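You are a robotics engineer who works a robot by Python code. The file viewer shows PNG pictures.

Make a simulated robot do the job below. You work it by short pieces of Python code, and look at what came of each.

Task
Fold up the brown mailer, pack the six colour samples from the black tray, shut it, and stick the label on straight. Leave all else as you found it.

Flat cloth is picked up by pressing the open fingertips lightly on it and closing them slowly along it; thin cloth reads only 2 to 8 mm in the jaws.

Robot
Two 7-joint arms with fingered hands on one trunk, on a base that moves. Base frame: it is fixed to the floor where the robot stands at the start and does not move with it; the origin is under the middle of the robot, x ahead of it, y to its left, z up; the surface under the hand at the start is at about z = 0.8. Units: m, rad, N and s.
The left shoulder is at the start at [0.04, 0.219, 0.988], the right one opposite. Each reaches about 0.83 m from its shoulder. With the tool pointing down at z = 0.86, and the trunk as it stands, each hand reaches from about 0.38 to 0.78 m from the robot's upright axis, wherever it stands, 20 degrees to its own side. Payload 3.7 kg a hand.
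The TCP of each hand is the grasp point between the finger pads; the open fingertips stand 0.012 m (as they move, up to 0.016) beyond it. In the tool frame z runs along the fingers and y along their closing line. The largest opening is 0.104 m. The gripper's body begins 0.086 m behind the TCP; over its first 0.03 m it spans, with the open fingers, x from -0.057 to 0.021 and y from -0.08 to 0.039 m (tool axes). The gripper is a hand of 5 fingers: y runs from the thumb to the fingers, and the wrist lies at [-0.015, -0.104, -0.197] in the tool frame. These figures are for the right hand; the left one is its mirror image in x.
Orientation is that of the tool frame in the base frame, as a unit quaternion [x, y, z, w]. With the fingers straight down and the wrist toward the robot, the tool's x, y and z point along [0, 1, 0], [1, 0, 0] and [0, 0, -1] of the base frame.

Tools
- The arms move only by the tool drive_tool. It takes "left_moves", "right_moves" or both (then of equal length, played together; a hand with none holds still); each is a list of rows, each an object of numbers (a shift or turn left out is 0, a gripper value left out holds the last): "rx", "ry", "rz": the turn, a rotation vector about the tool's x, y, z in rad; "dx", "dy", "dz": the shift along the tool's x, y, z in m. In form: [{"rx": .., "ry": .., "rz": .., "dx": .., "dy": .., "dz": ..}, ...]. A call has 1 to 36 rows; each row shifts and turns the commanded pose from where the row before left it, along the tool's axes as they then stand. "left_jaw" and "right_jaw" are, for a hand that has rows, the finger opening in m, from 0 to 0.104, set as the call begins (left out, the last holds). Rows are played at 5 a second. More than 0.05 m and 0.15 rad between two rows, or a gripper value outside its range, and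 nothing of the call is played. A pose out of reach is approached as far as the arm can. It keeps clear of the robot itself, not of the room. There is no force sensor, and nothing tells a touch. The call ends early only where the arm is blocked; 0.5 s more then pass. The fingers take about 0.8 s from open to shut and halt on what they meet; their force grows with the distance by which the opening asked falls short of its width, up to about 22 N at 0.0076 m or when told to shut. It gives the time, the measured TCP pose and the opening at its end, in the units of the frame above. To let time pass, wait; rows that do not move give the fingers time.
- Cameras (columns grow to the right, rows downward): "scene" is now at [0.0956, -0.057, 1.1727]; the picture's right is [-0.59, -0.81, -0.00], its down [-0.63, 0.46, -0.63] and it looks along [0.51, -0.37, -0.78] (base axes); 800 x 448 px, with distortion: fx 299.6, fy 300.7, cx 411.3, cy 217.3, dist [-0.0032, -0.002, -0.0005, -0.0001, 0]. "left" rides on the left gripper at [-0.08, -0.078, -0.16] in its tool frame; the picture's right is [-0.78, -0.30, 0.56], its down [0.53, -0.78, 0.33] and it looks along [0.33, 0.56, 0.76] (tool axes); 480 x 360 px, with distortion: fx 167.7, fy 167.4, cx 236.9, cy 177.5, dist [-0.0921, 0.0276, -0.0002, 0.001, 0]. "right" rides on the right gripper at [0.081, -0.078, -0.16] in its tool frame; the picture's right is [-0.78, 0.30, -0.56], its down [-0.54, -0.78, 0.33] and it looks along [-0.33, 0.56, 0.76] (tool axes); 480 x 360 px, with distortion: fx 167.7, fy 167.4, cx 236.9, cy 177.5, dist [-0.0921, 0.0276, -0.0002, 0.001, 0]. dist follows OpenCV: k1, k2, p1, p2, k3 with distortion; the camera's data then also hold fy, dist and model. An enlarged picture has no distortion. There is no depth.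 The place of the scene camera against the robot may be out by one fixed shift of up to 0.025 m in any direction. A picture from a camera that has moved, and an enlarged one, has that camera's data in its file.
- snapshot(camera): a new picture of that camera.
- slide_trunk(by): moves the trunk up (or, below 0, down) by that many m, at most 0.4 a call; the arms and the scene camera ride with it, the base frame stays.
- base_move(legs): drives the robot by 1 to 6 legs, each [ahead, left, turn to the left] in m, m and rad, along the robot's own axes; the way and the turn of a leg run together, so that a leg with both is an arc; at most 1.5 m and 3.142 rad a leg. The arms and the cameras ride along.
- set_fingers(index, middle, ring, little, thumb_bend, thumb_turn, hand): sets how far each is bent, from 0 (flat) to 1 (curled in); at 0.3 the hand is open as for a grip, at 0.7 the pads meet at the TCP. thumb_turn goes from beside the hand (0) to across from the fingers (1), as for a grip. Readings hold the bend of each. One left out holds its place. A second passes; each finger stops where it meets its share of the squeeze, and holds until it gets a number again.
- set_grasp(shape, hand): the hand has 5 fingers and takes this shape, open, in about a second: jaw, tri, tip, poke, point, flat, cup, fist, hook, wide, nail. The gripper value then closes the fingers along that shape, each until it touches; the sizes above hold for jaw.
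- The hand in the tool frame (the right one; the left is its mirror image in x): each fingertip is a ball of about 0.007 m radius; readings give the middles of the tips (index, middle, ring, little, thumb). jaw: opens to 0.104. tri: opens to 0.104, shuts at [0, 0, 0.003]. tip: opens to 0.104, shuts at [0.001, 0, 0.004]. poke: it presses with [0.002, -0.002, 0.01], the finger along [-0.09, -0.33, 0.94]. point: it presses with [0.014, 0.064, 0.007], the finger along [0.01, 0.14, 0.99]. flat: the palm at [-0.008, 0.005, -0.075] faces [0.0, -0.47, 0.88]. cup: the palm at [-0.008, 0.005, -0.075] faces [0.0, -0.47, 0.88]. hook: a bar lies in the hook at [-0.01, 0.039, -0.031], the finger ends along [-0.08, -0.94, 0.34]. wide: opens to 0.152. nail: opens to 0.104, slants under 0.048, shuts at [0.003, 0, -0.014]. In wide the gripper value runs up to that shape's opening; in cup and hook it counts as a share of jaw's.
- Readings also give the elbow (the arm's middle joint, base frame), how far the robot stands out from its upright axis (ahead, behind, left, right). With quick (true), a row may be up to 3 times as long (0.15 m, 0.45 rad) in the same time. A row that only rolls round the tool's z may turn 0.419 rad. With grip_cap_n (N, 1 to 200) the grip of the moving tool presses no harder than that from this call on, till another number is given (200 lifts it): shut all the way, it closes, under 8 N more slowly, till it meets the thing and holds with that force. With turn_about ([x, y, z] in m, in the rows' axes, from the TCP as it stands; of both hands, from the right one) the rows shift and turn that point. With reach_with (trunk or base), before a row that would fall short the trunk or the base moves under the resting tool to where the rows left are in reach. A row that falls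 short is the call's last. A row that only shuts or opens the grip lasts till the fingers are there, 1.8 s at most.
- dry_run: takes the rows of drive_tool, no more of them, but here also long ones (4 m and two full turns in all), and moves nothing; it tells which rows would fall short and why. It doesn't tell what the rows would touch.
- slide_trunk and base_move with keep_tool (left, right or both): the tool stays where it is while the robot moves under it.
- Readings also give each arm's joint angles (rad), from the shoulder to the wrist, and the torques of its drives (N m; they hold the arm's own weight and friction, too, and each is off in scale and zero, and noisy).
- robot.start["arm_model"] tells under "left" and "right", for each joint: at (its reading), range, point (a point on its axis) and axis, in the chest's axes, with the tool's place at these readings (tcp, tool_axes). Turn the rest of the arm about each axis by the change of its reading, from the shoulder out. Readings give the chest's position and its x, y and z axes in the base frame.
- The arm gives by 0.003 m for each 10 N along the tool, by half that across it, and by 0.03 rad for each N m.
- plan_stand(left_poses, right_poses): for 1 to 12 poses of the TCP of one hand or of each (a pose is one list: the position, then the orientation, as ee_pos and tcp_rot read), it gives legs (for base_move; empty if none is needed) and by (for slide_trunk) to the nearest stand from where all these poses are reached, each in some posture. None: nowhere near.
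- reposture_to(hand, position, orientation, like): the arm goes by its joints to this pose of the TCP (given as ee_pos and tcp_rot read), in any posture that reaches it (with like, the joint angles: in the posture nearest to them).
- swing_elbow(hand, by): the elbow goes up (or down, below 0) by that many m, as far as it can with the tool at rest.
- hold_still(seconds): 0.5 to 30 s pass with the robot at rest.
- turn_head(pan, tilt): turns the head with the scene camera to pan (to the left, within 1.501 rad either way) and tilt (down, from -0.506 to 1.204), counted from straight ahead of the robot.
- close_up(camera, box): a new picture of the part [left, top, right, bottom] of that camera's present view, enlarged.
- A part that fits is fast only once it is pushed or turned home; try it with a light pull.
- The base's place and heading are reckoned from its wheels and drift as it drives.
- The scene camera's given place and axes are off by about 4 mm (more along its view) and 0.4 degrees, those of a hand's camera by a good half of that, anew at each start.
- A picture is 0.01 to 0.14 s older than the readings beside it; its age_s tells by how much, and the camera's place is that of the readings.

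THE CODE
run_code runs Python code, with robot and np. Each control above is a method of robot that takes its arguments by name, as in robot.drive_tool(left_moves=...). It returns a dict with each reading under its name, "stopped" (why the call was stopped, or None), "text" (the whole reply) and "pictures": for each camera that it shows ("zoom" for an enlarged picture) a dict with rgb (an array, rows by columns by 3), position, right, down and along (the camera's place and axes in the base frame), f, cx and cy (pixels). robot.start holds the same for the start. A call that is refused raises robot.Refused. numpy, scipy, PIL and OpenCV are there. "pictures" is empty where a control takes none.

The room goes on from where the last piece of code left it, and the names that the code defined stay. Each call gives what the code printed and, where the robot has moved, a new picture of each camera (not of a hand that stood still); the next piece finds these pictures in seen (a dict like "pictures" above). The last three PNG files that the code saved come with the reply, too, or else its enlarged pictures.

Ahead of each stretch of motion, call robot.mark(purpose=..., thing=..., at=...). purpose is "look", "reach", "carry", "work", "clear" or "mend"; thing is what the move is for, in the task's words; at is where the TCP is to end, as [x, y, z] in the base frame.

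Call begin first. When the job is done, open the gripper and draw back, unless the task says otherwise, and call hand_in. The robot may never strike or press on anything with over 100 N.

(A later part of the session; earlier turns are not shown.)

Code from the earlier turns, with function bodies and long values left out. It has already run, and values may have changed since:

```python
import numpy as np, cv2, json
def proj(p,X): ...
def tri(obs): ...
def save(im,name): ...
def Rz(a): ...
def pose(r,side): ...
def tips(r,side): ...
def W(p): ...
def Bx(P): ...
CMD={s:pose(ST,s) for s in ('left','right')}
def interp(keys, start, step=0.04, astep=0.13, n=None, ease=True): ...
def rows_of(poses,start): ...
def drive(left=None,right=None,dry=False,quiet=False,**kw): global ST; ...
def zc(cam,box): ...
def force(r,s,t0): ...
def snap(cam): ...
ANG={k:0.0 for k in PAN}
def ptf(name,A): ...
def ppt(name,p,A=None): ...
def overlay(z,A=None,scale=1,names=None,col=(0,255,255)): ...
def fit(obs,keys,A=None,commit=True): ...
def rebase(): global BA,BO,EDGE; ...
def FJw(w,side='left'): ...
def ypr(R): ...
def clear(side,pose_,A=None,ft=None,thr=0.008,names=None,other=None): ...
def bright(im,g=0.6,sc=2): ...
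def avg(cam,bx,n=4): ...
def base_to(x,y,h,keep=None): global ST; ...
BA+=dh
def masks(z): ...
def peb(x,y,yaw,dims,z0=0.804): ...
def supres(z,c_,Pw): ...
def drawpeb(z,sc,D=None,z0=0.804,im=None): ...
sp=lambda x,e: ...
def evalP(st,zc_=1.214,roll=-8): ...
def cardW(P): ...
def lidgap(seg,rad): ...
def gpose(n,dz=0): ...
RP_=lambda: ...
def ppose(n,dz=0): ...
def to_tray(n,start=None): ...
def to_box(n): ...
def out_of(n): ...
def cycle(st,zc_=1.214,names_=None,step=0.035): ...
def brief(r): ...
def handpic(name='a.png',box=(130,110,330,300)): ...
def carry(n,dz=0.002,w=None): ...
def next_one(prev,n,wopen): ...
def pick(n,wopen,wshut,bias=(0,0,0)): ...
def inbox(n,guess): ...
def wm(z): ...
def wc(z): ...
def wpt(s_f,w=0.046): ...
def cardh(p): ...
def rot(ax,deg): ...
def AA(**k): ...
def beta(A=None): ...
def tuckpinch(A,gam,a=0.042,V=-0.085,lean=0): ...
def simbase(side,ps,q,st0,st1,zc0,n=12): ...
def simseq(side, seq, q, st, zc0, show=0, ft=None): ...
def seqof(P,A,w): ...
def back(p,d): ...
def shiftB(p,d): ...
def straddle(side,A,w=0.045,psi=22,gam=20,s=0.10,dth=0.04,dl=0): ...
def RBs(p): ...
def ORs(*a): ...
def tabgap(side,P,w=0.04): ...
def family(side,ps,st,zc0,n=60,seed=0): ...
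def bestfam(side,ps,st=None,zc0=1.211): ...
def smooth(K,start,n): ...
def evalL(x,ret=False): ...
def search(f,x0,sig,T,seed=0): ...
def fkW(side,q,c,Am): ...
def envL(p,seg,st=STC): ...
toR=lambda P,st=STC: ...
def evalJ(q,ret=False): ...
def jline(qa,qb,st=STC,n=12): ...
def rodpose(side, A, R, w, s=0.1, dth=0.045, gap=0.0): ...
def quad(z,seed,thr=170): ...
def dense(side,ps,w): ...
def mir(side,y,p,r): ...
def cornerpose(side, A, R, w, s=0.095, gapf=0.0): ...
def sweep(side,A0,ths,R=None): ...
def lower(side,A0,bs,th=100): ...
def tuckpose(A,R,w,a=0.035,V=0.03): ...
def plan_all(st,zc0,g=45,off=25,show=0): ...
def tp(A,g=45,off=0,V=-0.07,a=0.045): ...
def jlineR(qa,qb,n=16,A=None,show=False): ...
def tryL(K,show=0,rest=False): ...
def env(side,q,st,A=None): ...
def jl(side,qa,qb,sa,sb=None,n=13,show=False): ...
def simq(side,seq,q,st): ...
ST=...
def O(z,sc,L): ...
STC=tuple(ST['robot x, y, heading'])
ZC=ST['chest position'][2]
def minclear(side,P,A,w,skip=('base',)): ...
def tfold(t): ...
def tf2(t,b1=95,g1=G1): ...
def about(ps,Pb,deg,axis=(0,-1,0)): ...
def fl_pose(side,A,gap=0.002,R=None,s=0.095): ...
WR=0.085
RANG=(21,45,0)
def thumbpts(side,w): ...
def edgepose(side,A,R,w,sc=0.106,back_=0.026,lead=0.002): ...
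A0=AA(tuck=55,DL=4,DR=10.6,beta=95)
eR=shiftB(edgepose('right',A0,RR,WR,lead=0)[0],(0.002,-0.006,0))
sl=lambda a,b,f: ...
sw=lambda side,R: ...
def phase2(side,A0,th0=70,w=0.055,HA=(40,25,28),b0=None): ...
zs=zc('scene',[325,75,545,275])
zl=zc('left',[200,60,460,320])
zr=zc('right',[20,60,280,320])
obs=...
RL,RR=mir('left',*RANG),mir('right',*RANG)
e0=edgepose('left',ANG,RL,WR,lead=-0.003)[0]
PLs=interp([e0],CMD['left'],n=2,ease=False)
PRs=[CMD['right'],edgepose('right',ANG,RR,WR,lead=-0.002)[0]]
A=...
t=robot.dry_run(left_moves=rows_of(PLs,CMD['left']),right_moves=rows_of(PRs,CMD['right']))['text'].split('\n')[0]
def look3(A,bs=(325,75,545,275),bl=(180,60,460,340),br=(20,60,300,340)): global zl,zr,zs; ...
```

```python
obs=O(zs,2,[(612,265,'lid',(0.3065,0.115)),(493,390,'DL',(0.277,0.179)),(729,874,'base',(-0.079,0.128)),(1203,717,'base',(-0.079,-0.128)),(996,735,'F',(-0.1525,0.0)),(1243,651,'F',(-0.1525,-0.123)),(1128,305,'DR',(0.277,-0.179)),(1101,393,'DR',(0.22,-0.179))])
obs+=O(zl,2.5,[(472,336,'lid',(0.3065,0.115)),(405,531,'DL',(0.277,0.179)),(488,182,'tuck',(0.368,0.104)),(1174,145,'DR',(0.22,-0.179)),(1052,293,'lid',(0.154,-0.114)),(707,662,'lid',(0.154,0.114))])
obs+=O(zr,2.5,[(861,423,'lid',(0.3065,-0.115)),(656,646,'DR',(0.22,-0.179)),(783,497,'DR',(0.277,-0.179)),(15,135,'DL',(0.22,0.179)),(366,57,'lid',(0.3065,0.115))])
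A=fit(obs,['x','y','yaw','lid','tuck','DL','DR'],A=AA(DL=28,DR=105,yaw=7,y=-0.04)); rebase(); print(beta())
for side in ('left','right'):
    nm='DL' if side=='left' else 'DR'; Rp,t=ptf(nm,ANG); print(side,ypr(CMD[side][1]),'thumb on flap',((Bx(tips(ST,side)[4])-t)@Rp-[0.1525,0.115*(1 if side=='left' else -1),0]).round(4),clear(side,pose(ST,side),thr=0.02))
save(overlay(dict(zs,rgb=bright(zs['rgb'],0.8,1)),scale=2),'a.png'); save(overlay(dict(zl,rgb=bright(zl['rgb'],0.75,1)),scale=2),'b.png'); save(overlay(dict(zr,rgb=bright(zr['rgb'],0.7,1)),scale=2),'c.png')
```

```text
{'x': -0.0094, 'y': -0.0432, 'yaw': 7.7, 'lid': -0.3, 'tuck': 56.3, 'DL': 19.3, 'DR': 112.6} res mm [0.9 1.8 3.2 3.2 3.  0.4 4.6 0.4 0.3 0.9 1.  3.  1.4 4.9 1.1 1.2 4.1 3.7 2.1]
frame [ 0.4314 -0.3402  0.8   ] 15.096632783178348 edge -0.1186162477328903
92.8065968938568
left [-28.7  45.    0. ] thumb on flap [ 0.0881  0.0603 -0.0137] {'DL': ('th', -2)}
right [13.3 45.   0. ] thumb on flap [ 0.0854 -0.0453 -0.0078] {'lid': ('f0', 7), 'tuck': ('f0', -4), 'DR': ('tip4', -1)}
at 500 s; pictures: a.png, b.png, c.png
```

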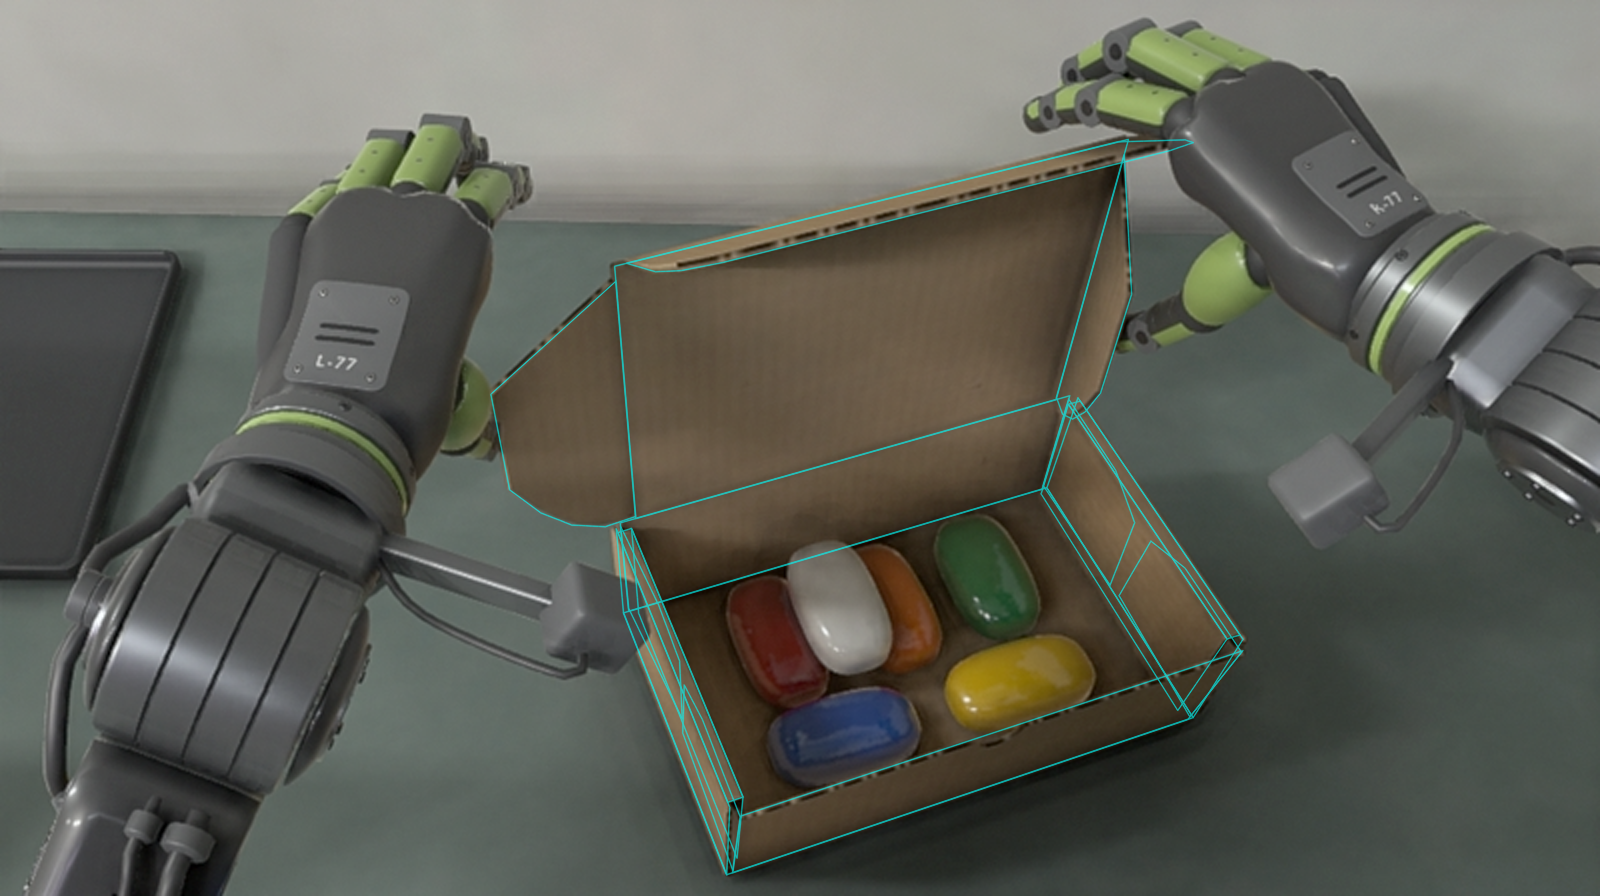

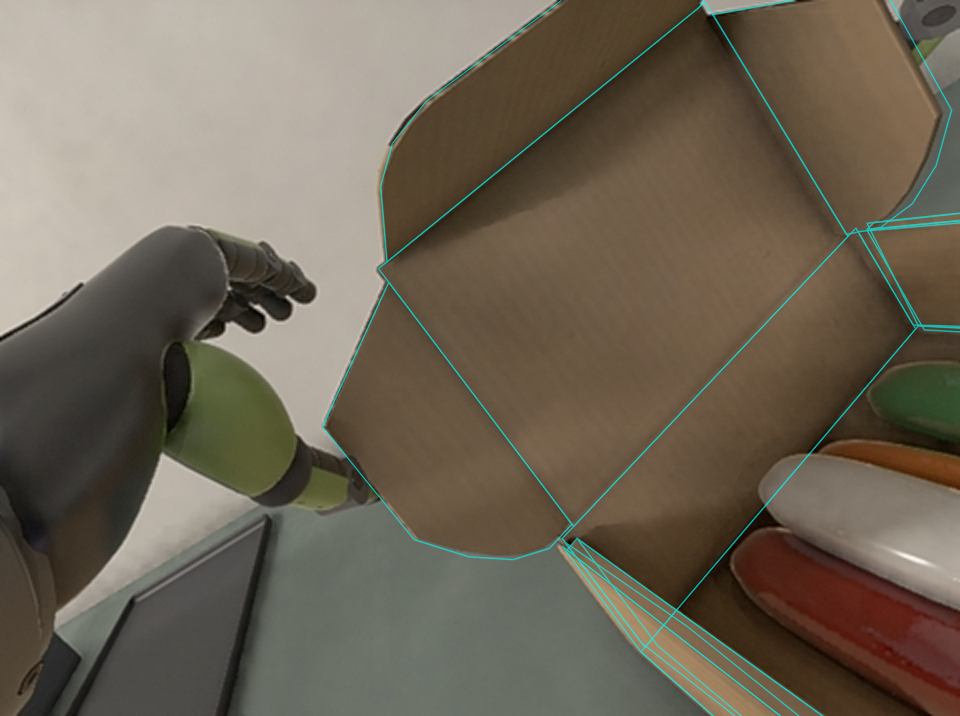

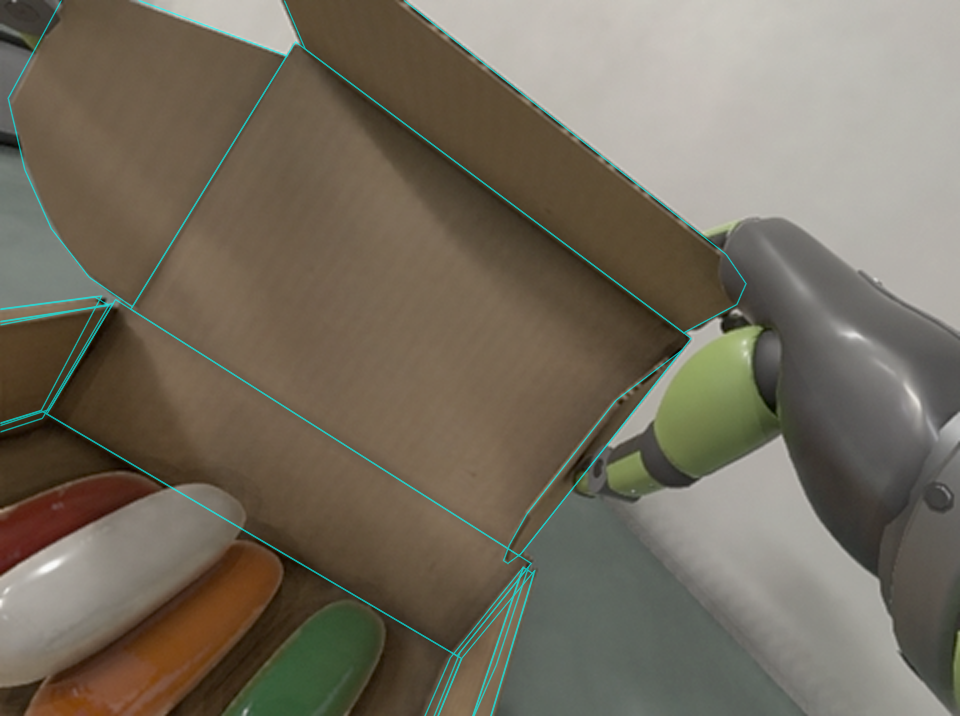

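```python
def aboutW(ps,X,R): return (X+R@(ps[0]-X),R@ps[1])
E=W(ppt('DL',(0.1525+0.098,0.179))); XR=CMD['right'][0]+CMD['right'][1]@np.array(FJw(WR,'right')[4])
PLs=[];PRs=[]
for k,(du,dv,yw) in enumerate(((-0.002,-0.002,2.5),(-0.005,-0.006,5),(-0.008,-0.011,7),(-0.010,-0.017,8),(-0.011,-0.023,8),(-0.011,-0.028,8),(-0.011,-0.031,8))):
    PLs.append(shiftB(aboutW(CMD['left'],E,Rz(yw)),(du,dv,0))); f=min(1,(k+1)/3)
    PRs.append(aboutW(CMD['right'],XR,Rz(BA)@rot([1,0,0],7*f)@Rz(-BA)))
print(ypr(PRs[-1][1]),clear('right',PRs[-1],thr=0.02))
print(simseq('left',seqof(PLs,ANG,WR),np.array(ST['left_joint angles']),STC,ZC,show=6)[1]); print(simseq('right',seqof(PRs,ANG,WR),np.array(ST['right_joint angles']),STC,ZC,show=2)[1])
print(robot.dry_run(left_moves=rows_of(PLs,CMD['left']),right_moves=rows_of(PRs,CMD['right']))['text'].split('\n')[0])
```

```text
[13.4 46.6  6.8] {'lid': ('f0', 10), 'tuck': ('f0', -2), 'DR': ('tip4', -2)}
0 e0.000 m0.33 card0.183 cab0.478 lid0.136 tab0.047 sw0.32 dq0.09 el [0.09 0.04 0.91] [ 0.12  0.15 -0.42  2.18 -0.34 -0.89  0.45]
6 e0.000 m0.38 card0.222 cab0.478 lid0.134 tab0.044 sw0.33 dq0.01 el [ 0.08 -0.01  0.9 ] [ 0.11 -0.02 -0.48  2.13 -0.58 -0.92  0.48]
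err 0.0001 marg 0.33 card 0.183 cab 0.478 lid 0.134 table 0.043 sw 0.32 dq 0.09
0 e0.000 m0.67 card0.558 cab0.171 lid0.133 tab0.209 sw0.40 dq0.03 el [ 0.1  -0.69  1.07] [ 0.65  0.95 -0.87  1.84  0.41 -0.2   0.71]
2 e0.000 m0.69 card0.566 cab0.171 lid0.136 tab0.208 sw0.41 dq0.03 el [ 0.1  -0.69  1.07] [ 0.64  0.95 -0.86  1.82  0.45 -0.15  0.75]
4 e0.000 m0.69 card0.566 cab0.171 lid0.136 tab0.208 sw0.41 dq0.00 el [ 0.1  -0.69  1.07] [ 0.64  0.95 -0.86  1.82  0.45 -0.15  0.75]
6 e0.000 m0.69 card0.566 cab0.171 lid0.136 tab0.208 sw0.41 dq0.00 el [ 0.1  -0.69  1.07] [ 0.64  0.95 -0.86  1.82  0.45 -0.15  0.75]
err 0.0002 marg 0.67 card 0.558 cab 0.171 lid 0.133 table 0.208 sw 0.40 dq 0.03
every row is in reach
at 500 s; pictures: scene
```

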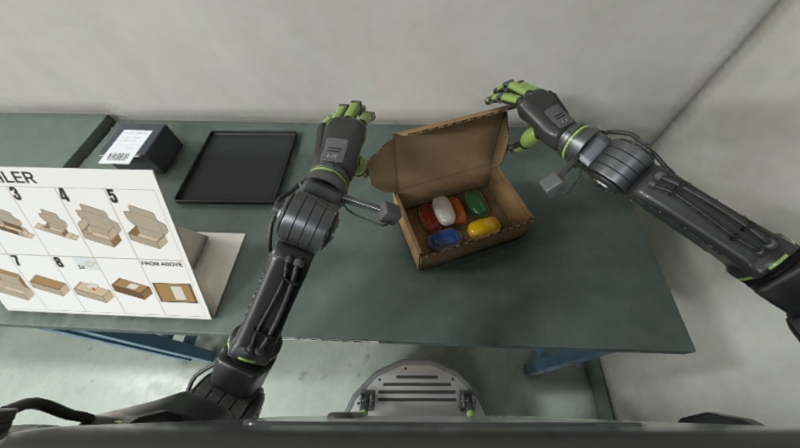

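```python
robot.mark(purpose='work',thing='left dust flap of the brown mailer',at=PLs[-1][0].tolist())
r=drive(left=PLs,right=PRs)
look3(AA(DL=70,DR=100,yaw=-5,y=0.01),bs=(335,75,555,275))
```

```text
t 501.5
left tcp [0.0996 0.1382 0.2036] meas-cmd mm [-1.9  3.1  0.7] rot [ 0.001 -0.001 -0.004] w 0.0848 elbow [-0.207  0.453  0.113] q [ 0.22  0.18 -0.62  2.15 -0.58 -1.05  0.7 ]
   tips [[0.1332, 0.1187, 0.2357], [0.1386, 0.1352, 0.2356], [0.1428, 0.1517, 0.2388], [0.1373, 0.169, 0.25], [0.0691, 0.1497, 0.1659]]
right tcp [ 0.0749 -0.1024  0.2037] meas-cmd mm [-0.6 -1.   0.1] rot [-0.002 -0.002 -0.002] w 0.0843 elbow [-0.415 -0.253  0.263] q [ 0.63  0.96 -0.85  1.83  0.44 -0.15  0.75]
   tips [[0.1095, -0.0921, 0.2363], [0.1127, -0.1084, 0.2342], [0.1095, -0.1251, 0.2308], [0.1046, -0.1431, 0.2382], [0.043, -0.1071, 0.1654]]
at 502 s; pictures: scene, right, left, a.png, b.png, c.png
```

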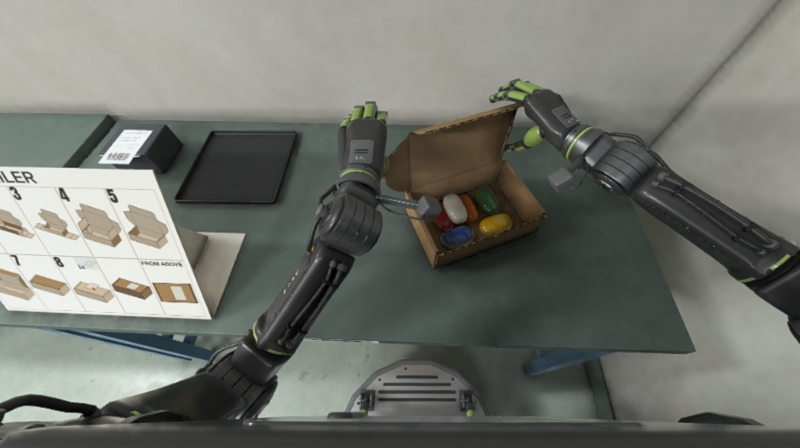

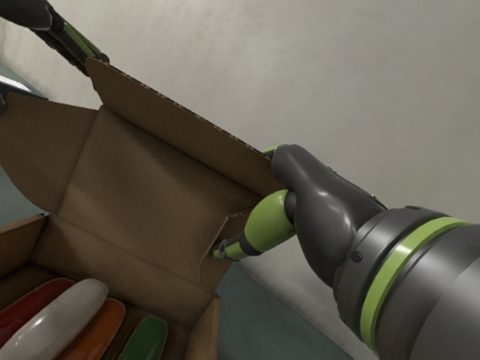

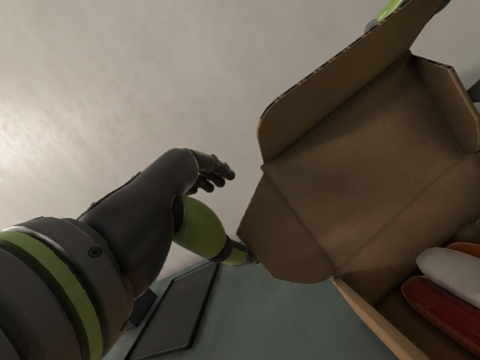

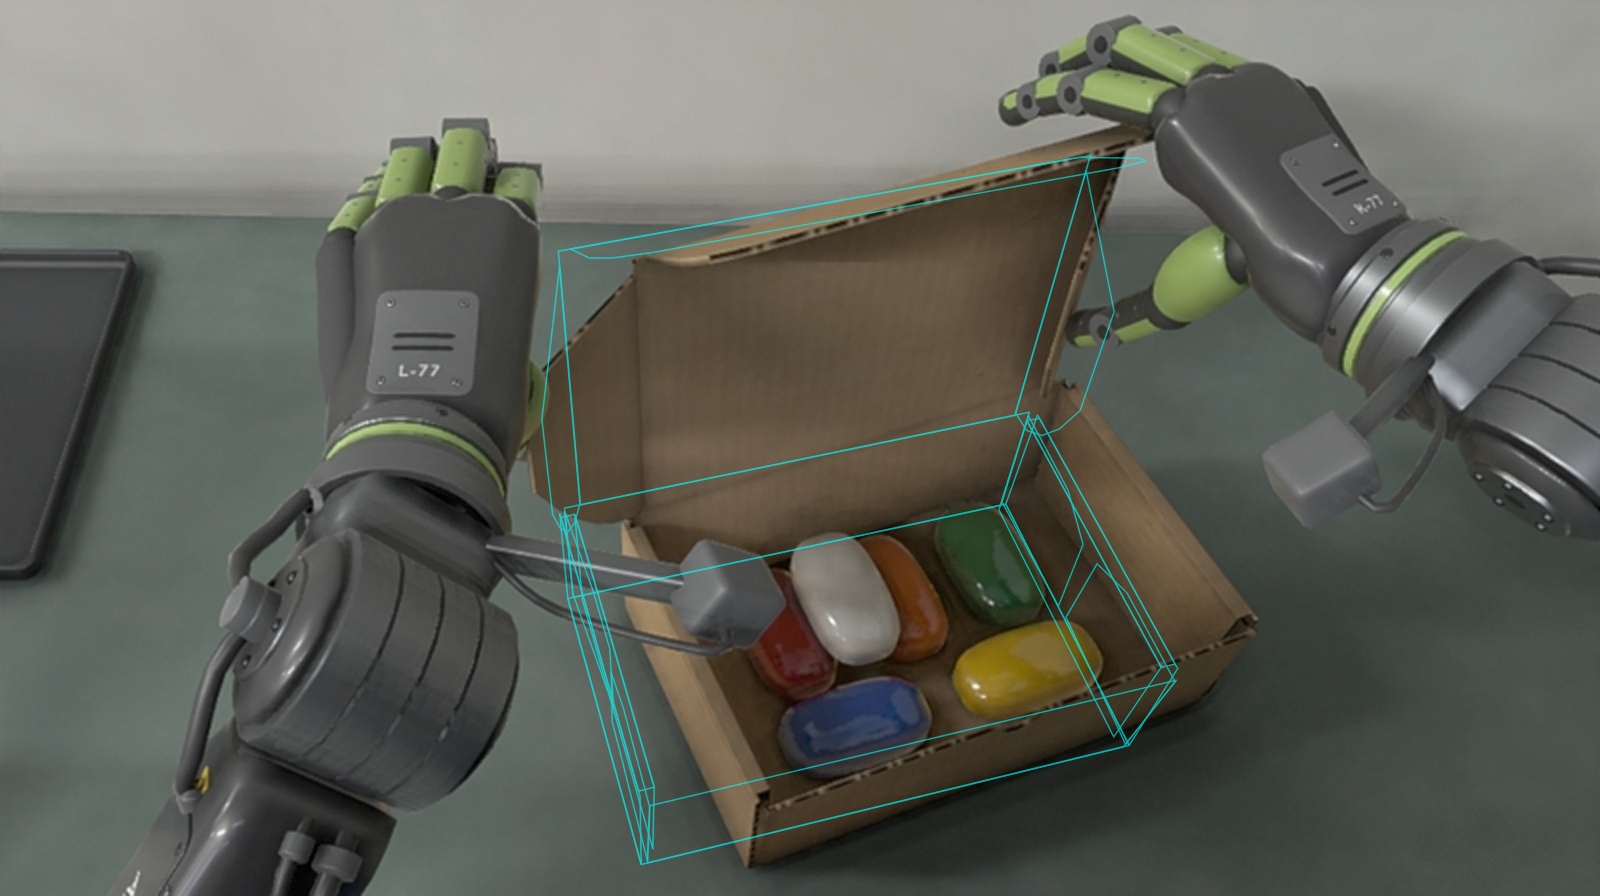

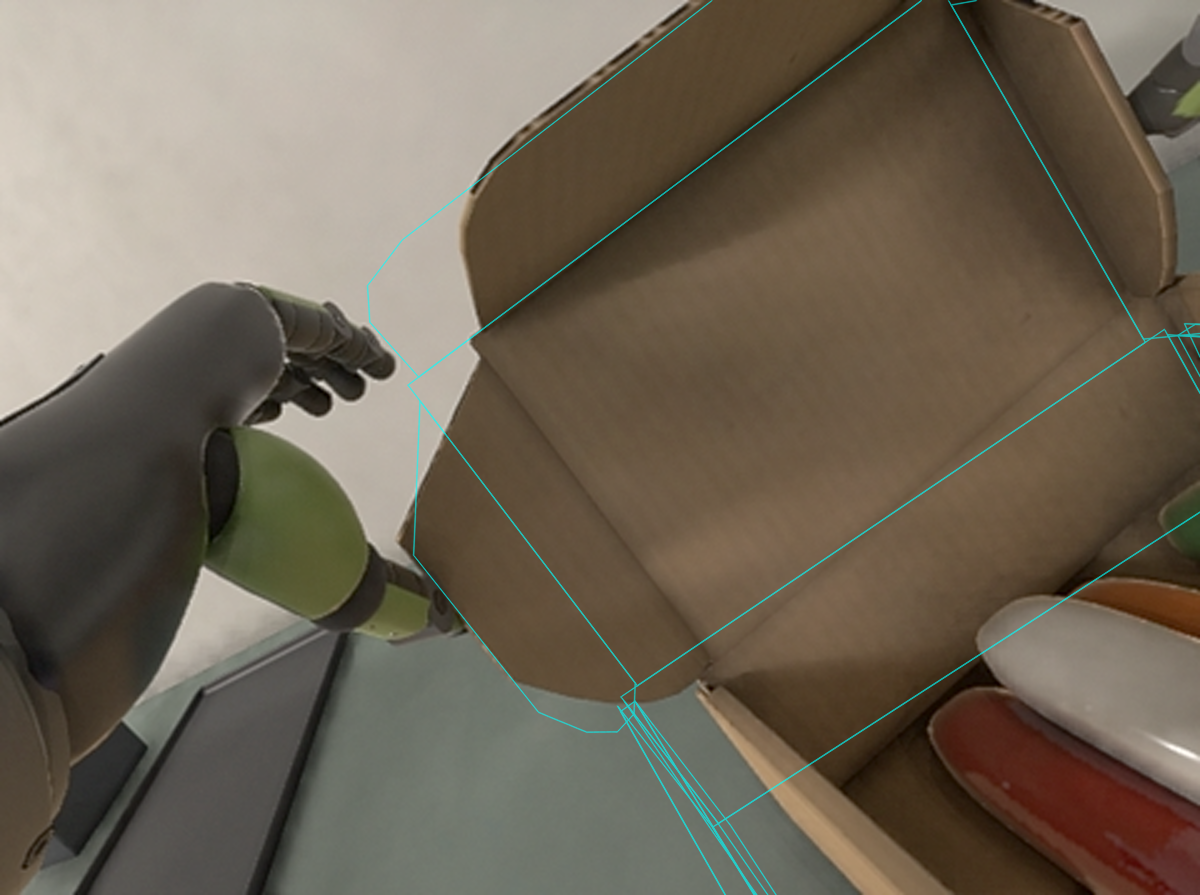

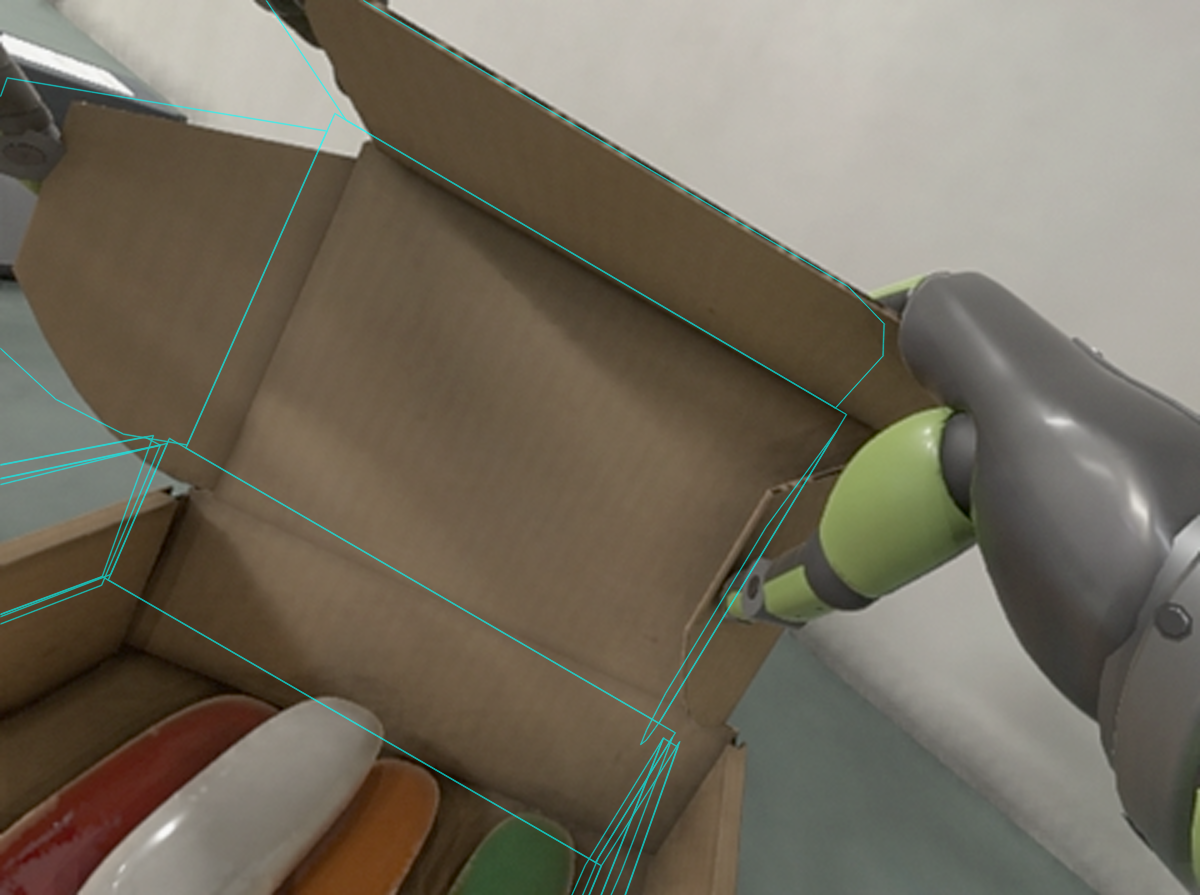

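```python
obs=O(zs,2,[(633,261,'lid',(0.3065,0.115)),(749,867,'base',(-0.079,0.128)),(1205,698,'base',(-0.079,-0.128)),(1011,719,'F',(-0.1525,0.0)),(1255,630,'F',(-0.1525,-0.123))])
obs+=O(zl,2.5,[(470,340,'lid',(0.3065,0.115)),(398,540,'DL',(0.277,0.179)),(472,190,'tuck',(0.368,0.104)),(1166,187,'DR',(0.22,-0.179)),(1077,22,'DR',(0.277,-0.179)),(712,665,'lid',(0.154,0.114))])
obs+=O(zr,2.5,[(685,636,'DR',(0.22,-0.179)),(771,491,'DR',(0.277,-0.179)),(14,268,'DL',(0.22,0.179)),(72,103,'DL',(0.277,0.179)),(365,142,'lid',(0.3065,0.115))])
A=fit(obs,['x','y','yaw','lid','tuck','DL','DR'],A=AA(DL=28,DR=135,yaw=2,y=-0.02)); rebase(); print(beta())
def thumbs():
  for side in ('left','right'):
    nm='DL' if side=='left' else 'DR'; Rp,t=ptf(nm,ANG); print(side,ypr(CMD[side][1]),'thumb',Bx(tips(ST,side)[4]).round(4),'on flap',((Bx(tips(ST,side)[4])-t)@Rp-[0.1525,0.115*(1 if side=='left' else -1),0]).round(4),clear(side,pose(ST,side),thr=0.02))
thumbs()
save(overlay(dict(zs,rgb=bright(zs['rgb'],0.8,1)),scale=2),'a.png'); save(overlay(dict(zl,rgb=bright(zl['rgb'],0.75,1)),scale=2),'b.png'); save(overlay(dict(zr,rgb=bright(zr['rgb'],0.7,1)),scale=2),'c.png')
```

```text
{'x': -0.0029, 'y': -0.0279, 'yaw': 1.7, 'lid': -0.8, 'tuck': 54.1, 'DL': 23.8, 'DR': 135.7} res mm [0.9 3.2 1.5 4.4 0.6 1.7 0.7 0.6 2.6 1.6 2.5 2.1 1.3 2.  2.1 1.3]
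frame [ 0.4359 -0.3679  0.8   ] 16.79776874644325 edge -0.11576442412760744
93.29541378502451
left [-22.4  45.    0. ] thumb [0.0772 0.1753 0.1659] on flap [ 0.0887  0.0593 -0.0151] {'DL': ('th', -3)}
right [11.7 46.6  6.8] thumb [ 0.0435 -0.0805  0.1654] on flap [ 0.0864 -0.0552 -0.0073] {'lid': ('tip3', 7), 'tuck': ('palm', -7), 'DR': ('tip4', -2)}
at 502 s; pictures: a.png, b.png, c.png
```

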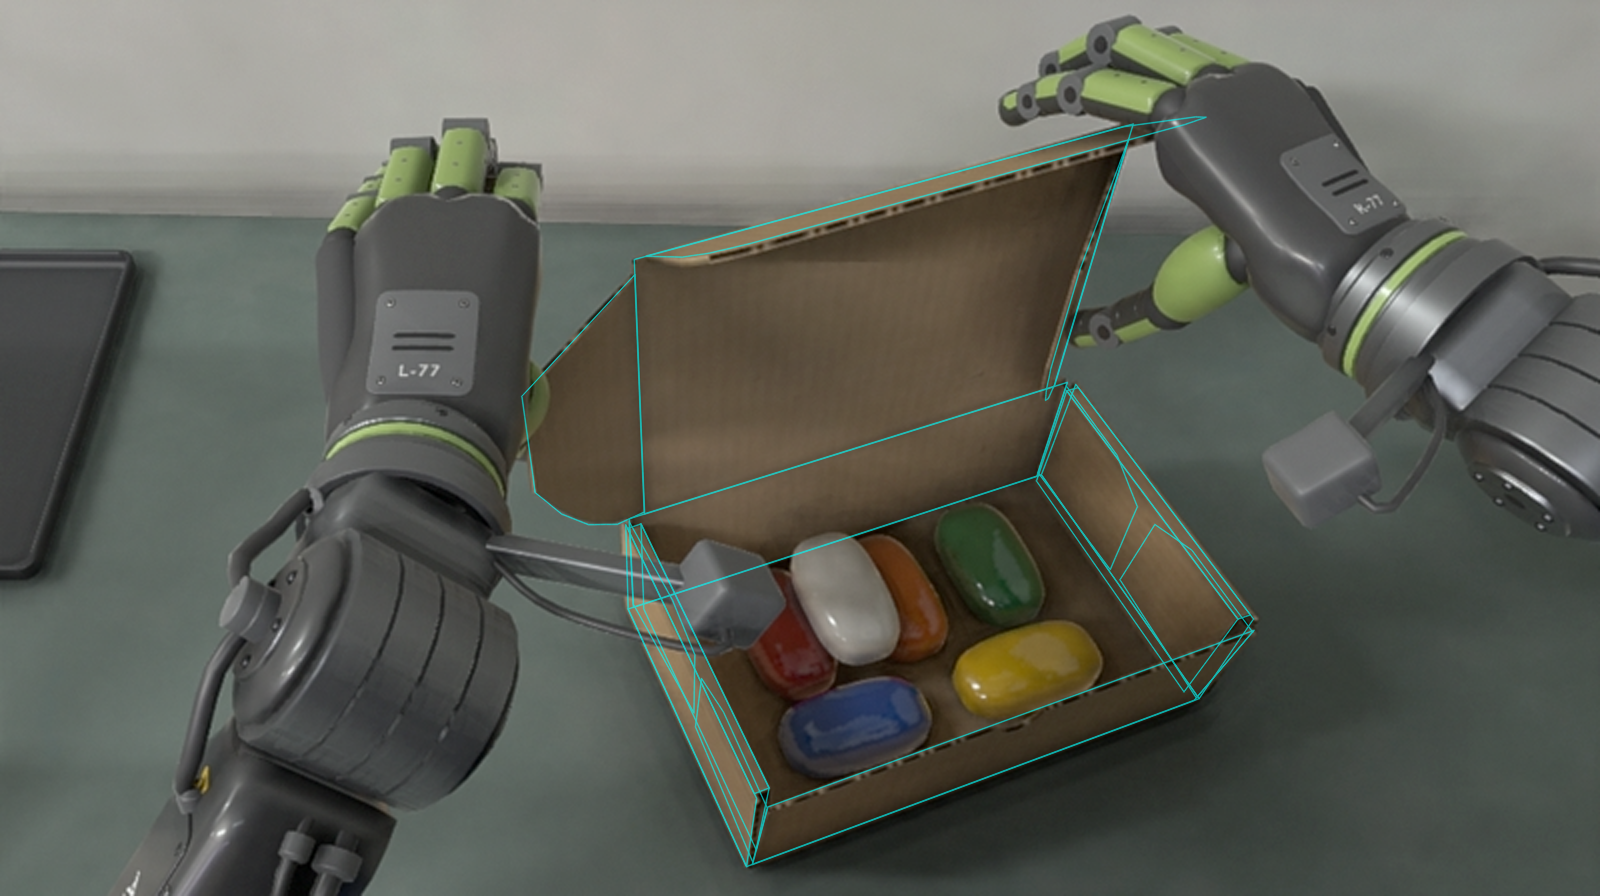

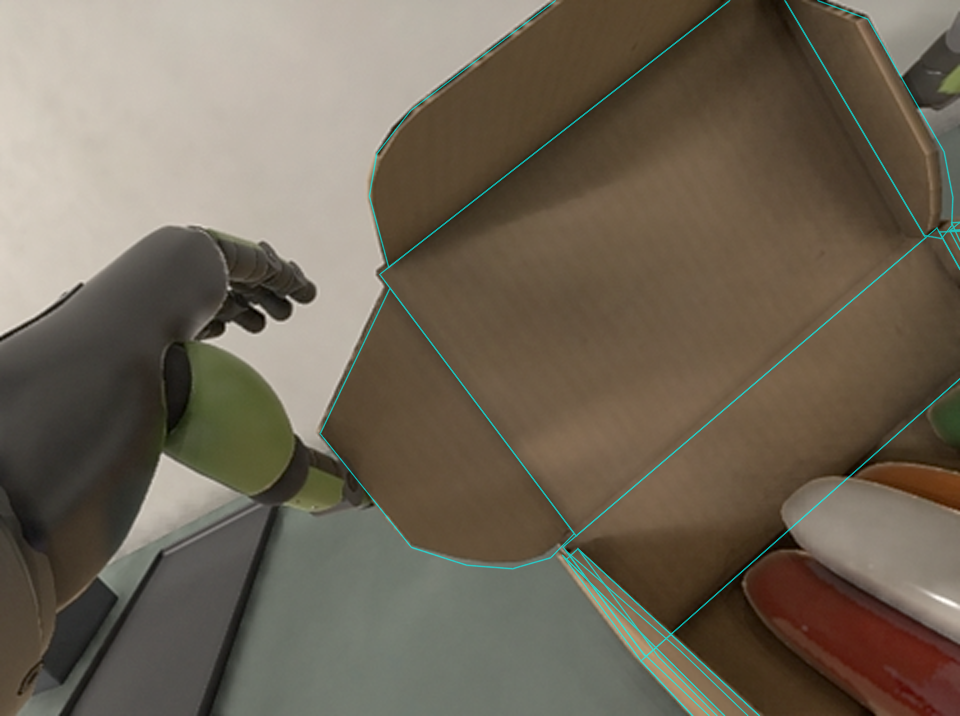

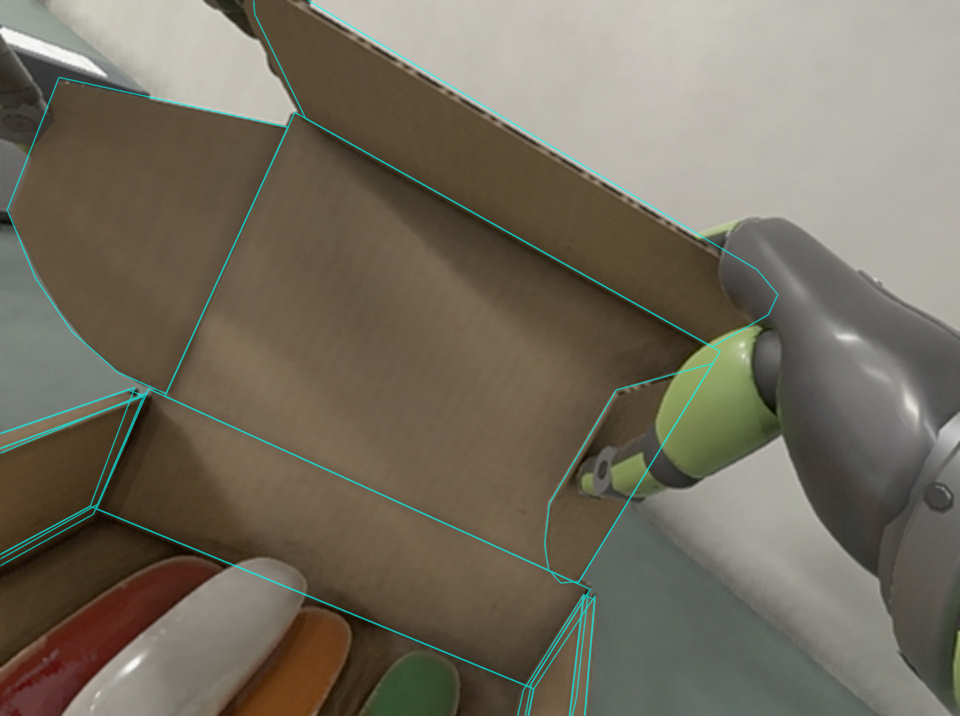

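```python
X=W((0.078,0.122,0.079))
for cam,nm,h in (('left','a.png',24),('right','b.png',20),('scene','c.png',14)):
    S=snap(cam); u,v=proj(S,X)[0]; bx=[u-h*1.33,v-h,u+h*1.33,v+h]
    z_=avg(cam,bx) if False else zc(cam,bx); ims=[z_['rgb'].astype(float)]+[zc(cam,bx)['rgb'].astype(float) for _ in range(3)]
    save(bright(np.mean(ims,0).astype(np.uint8),0.55,2 if cam!='scene' else 1.3),nm)
```

```text
at 502 s; pictures: a.png, b.png, c.png
```

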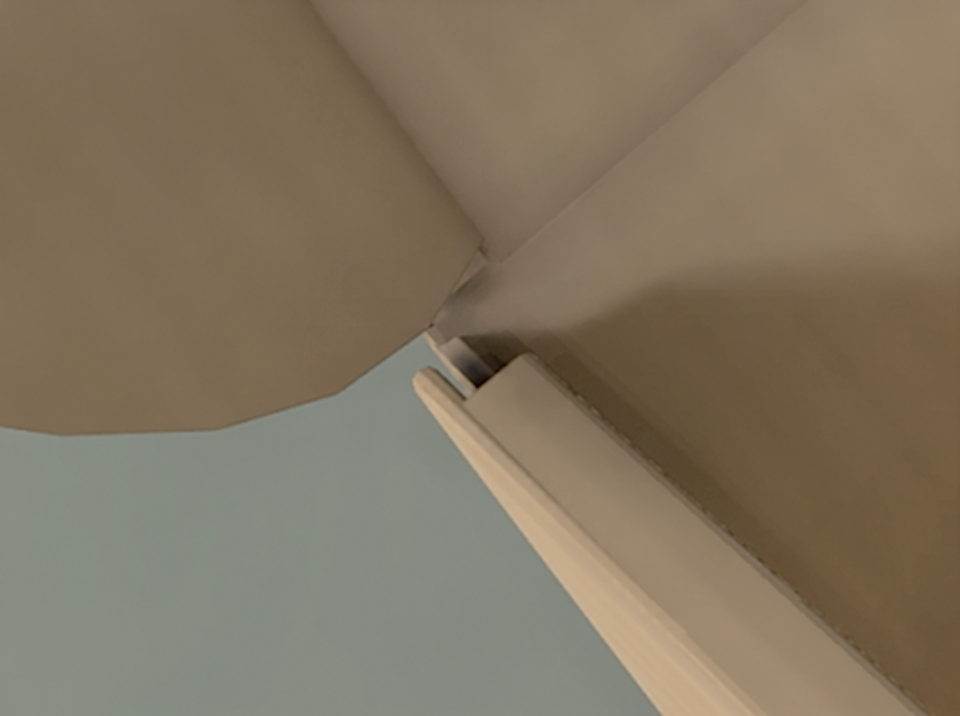

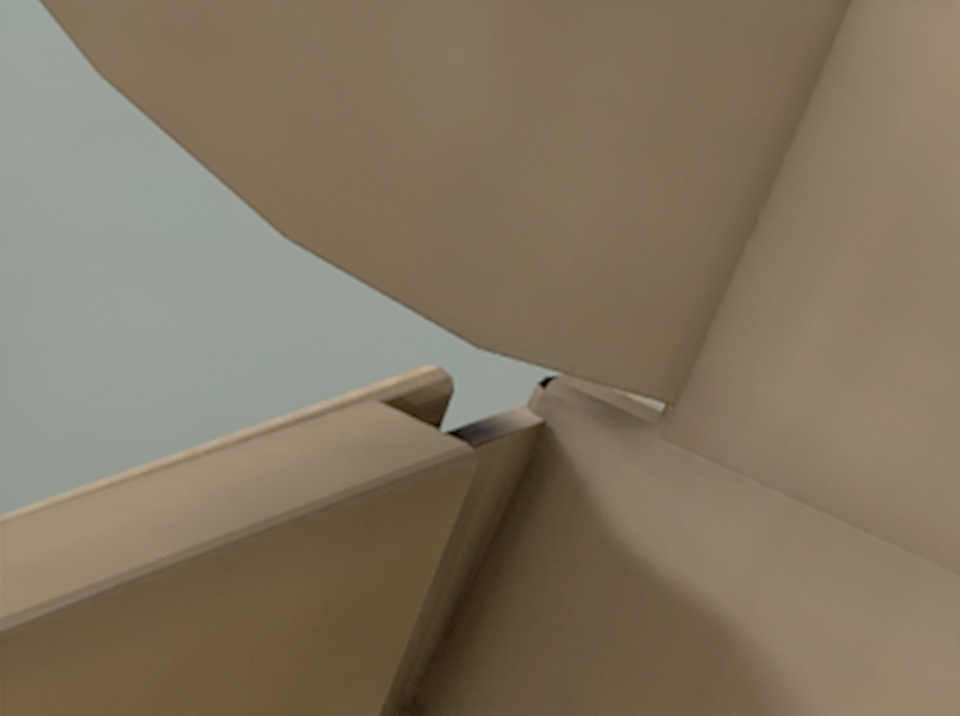

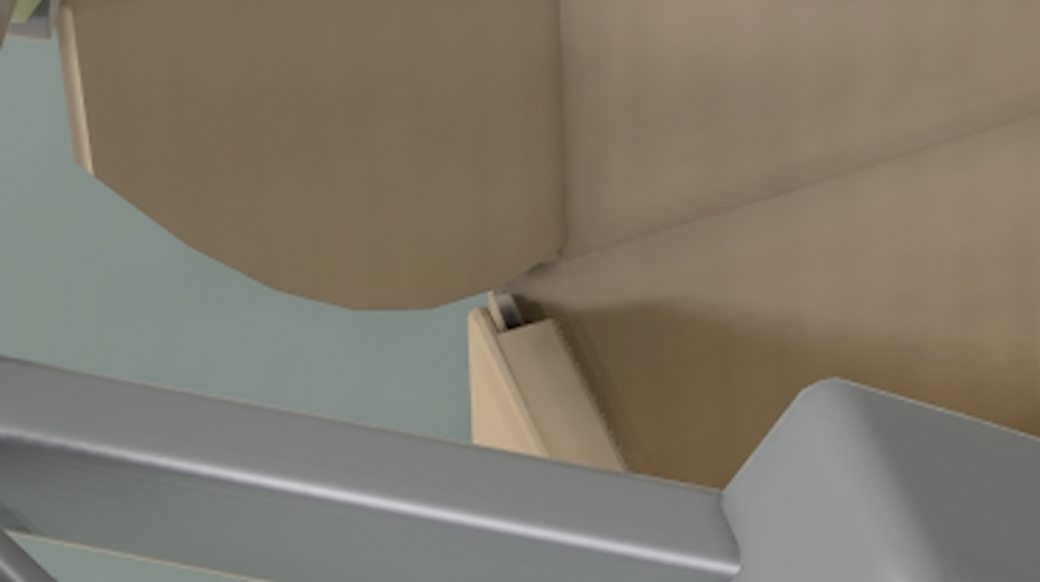

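```python
t0L=np.array(ST['left_joint torques']); t0R=np.array(ST['right_joint torques'])
PLs=[shiftB(CMD['left'],d) for d in ((-0.001,-0.003,0),(-0.003,-0.008,0),(-0.005,-0.014,0),(-0.006,-0.020,0),(-0.007,-0.024,0))]
print(robot.dry_run(left_moves=rows_of(PLs,CMD['left']))['text'].split('\n')[0])
robot.mark(purpose='work',thing='left dust flap of the brown mailer',at=PLs[-1][0].tolist())
r=drive(left=PLs); print('dF left',force(r,'left',t0L),'right',force(r,'right',t0R))
look3(AA(DL=75,DR=110,yaw=-7,y=0.02,x=0.01),bs=(335,75,555,275))
```

```text
every row is in reach
t 503.0
left tcp [0.1007 0.1388 0.2042] meas-cmd mm [-1.4  3.   1.3] rot [ 0.002 -0.003 -0.005] w 0.0849 elbow [-0.155  0.484  0.128] q [ 0.34  0.22 -0.77  2.1  -0.62 -1.16  0.84]
   tips [[0.1336, 0.1184, 0.2364], [0.1395, 0.1346, 0.2363], [0.1442, 0.151, 0.2395], [0.1392, 0.1684, 0.2507], [0.0706, 0.1513, 0.1664]]
dF left [ 1.6 -0.1  0.3] right [-1.7 -0.1  0. ]
at 503 s; pictures: scene, left, a.png, b.png, c.png
```

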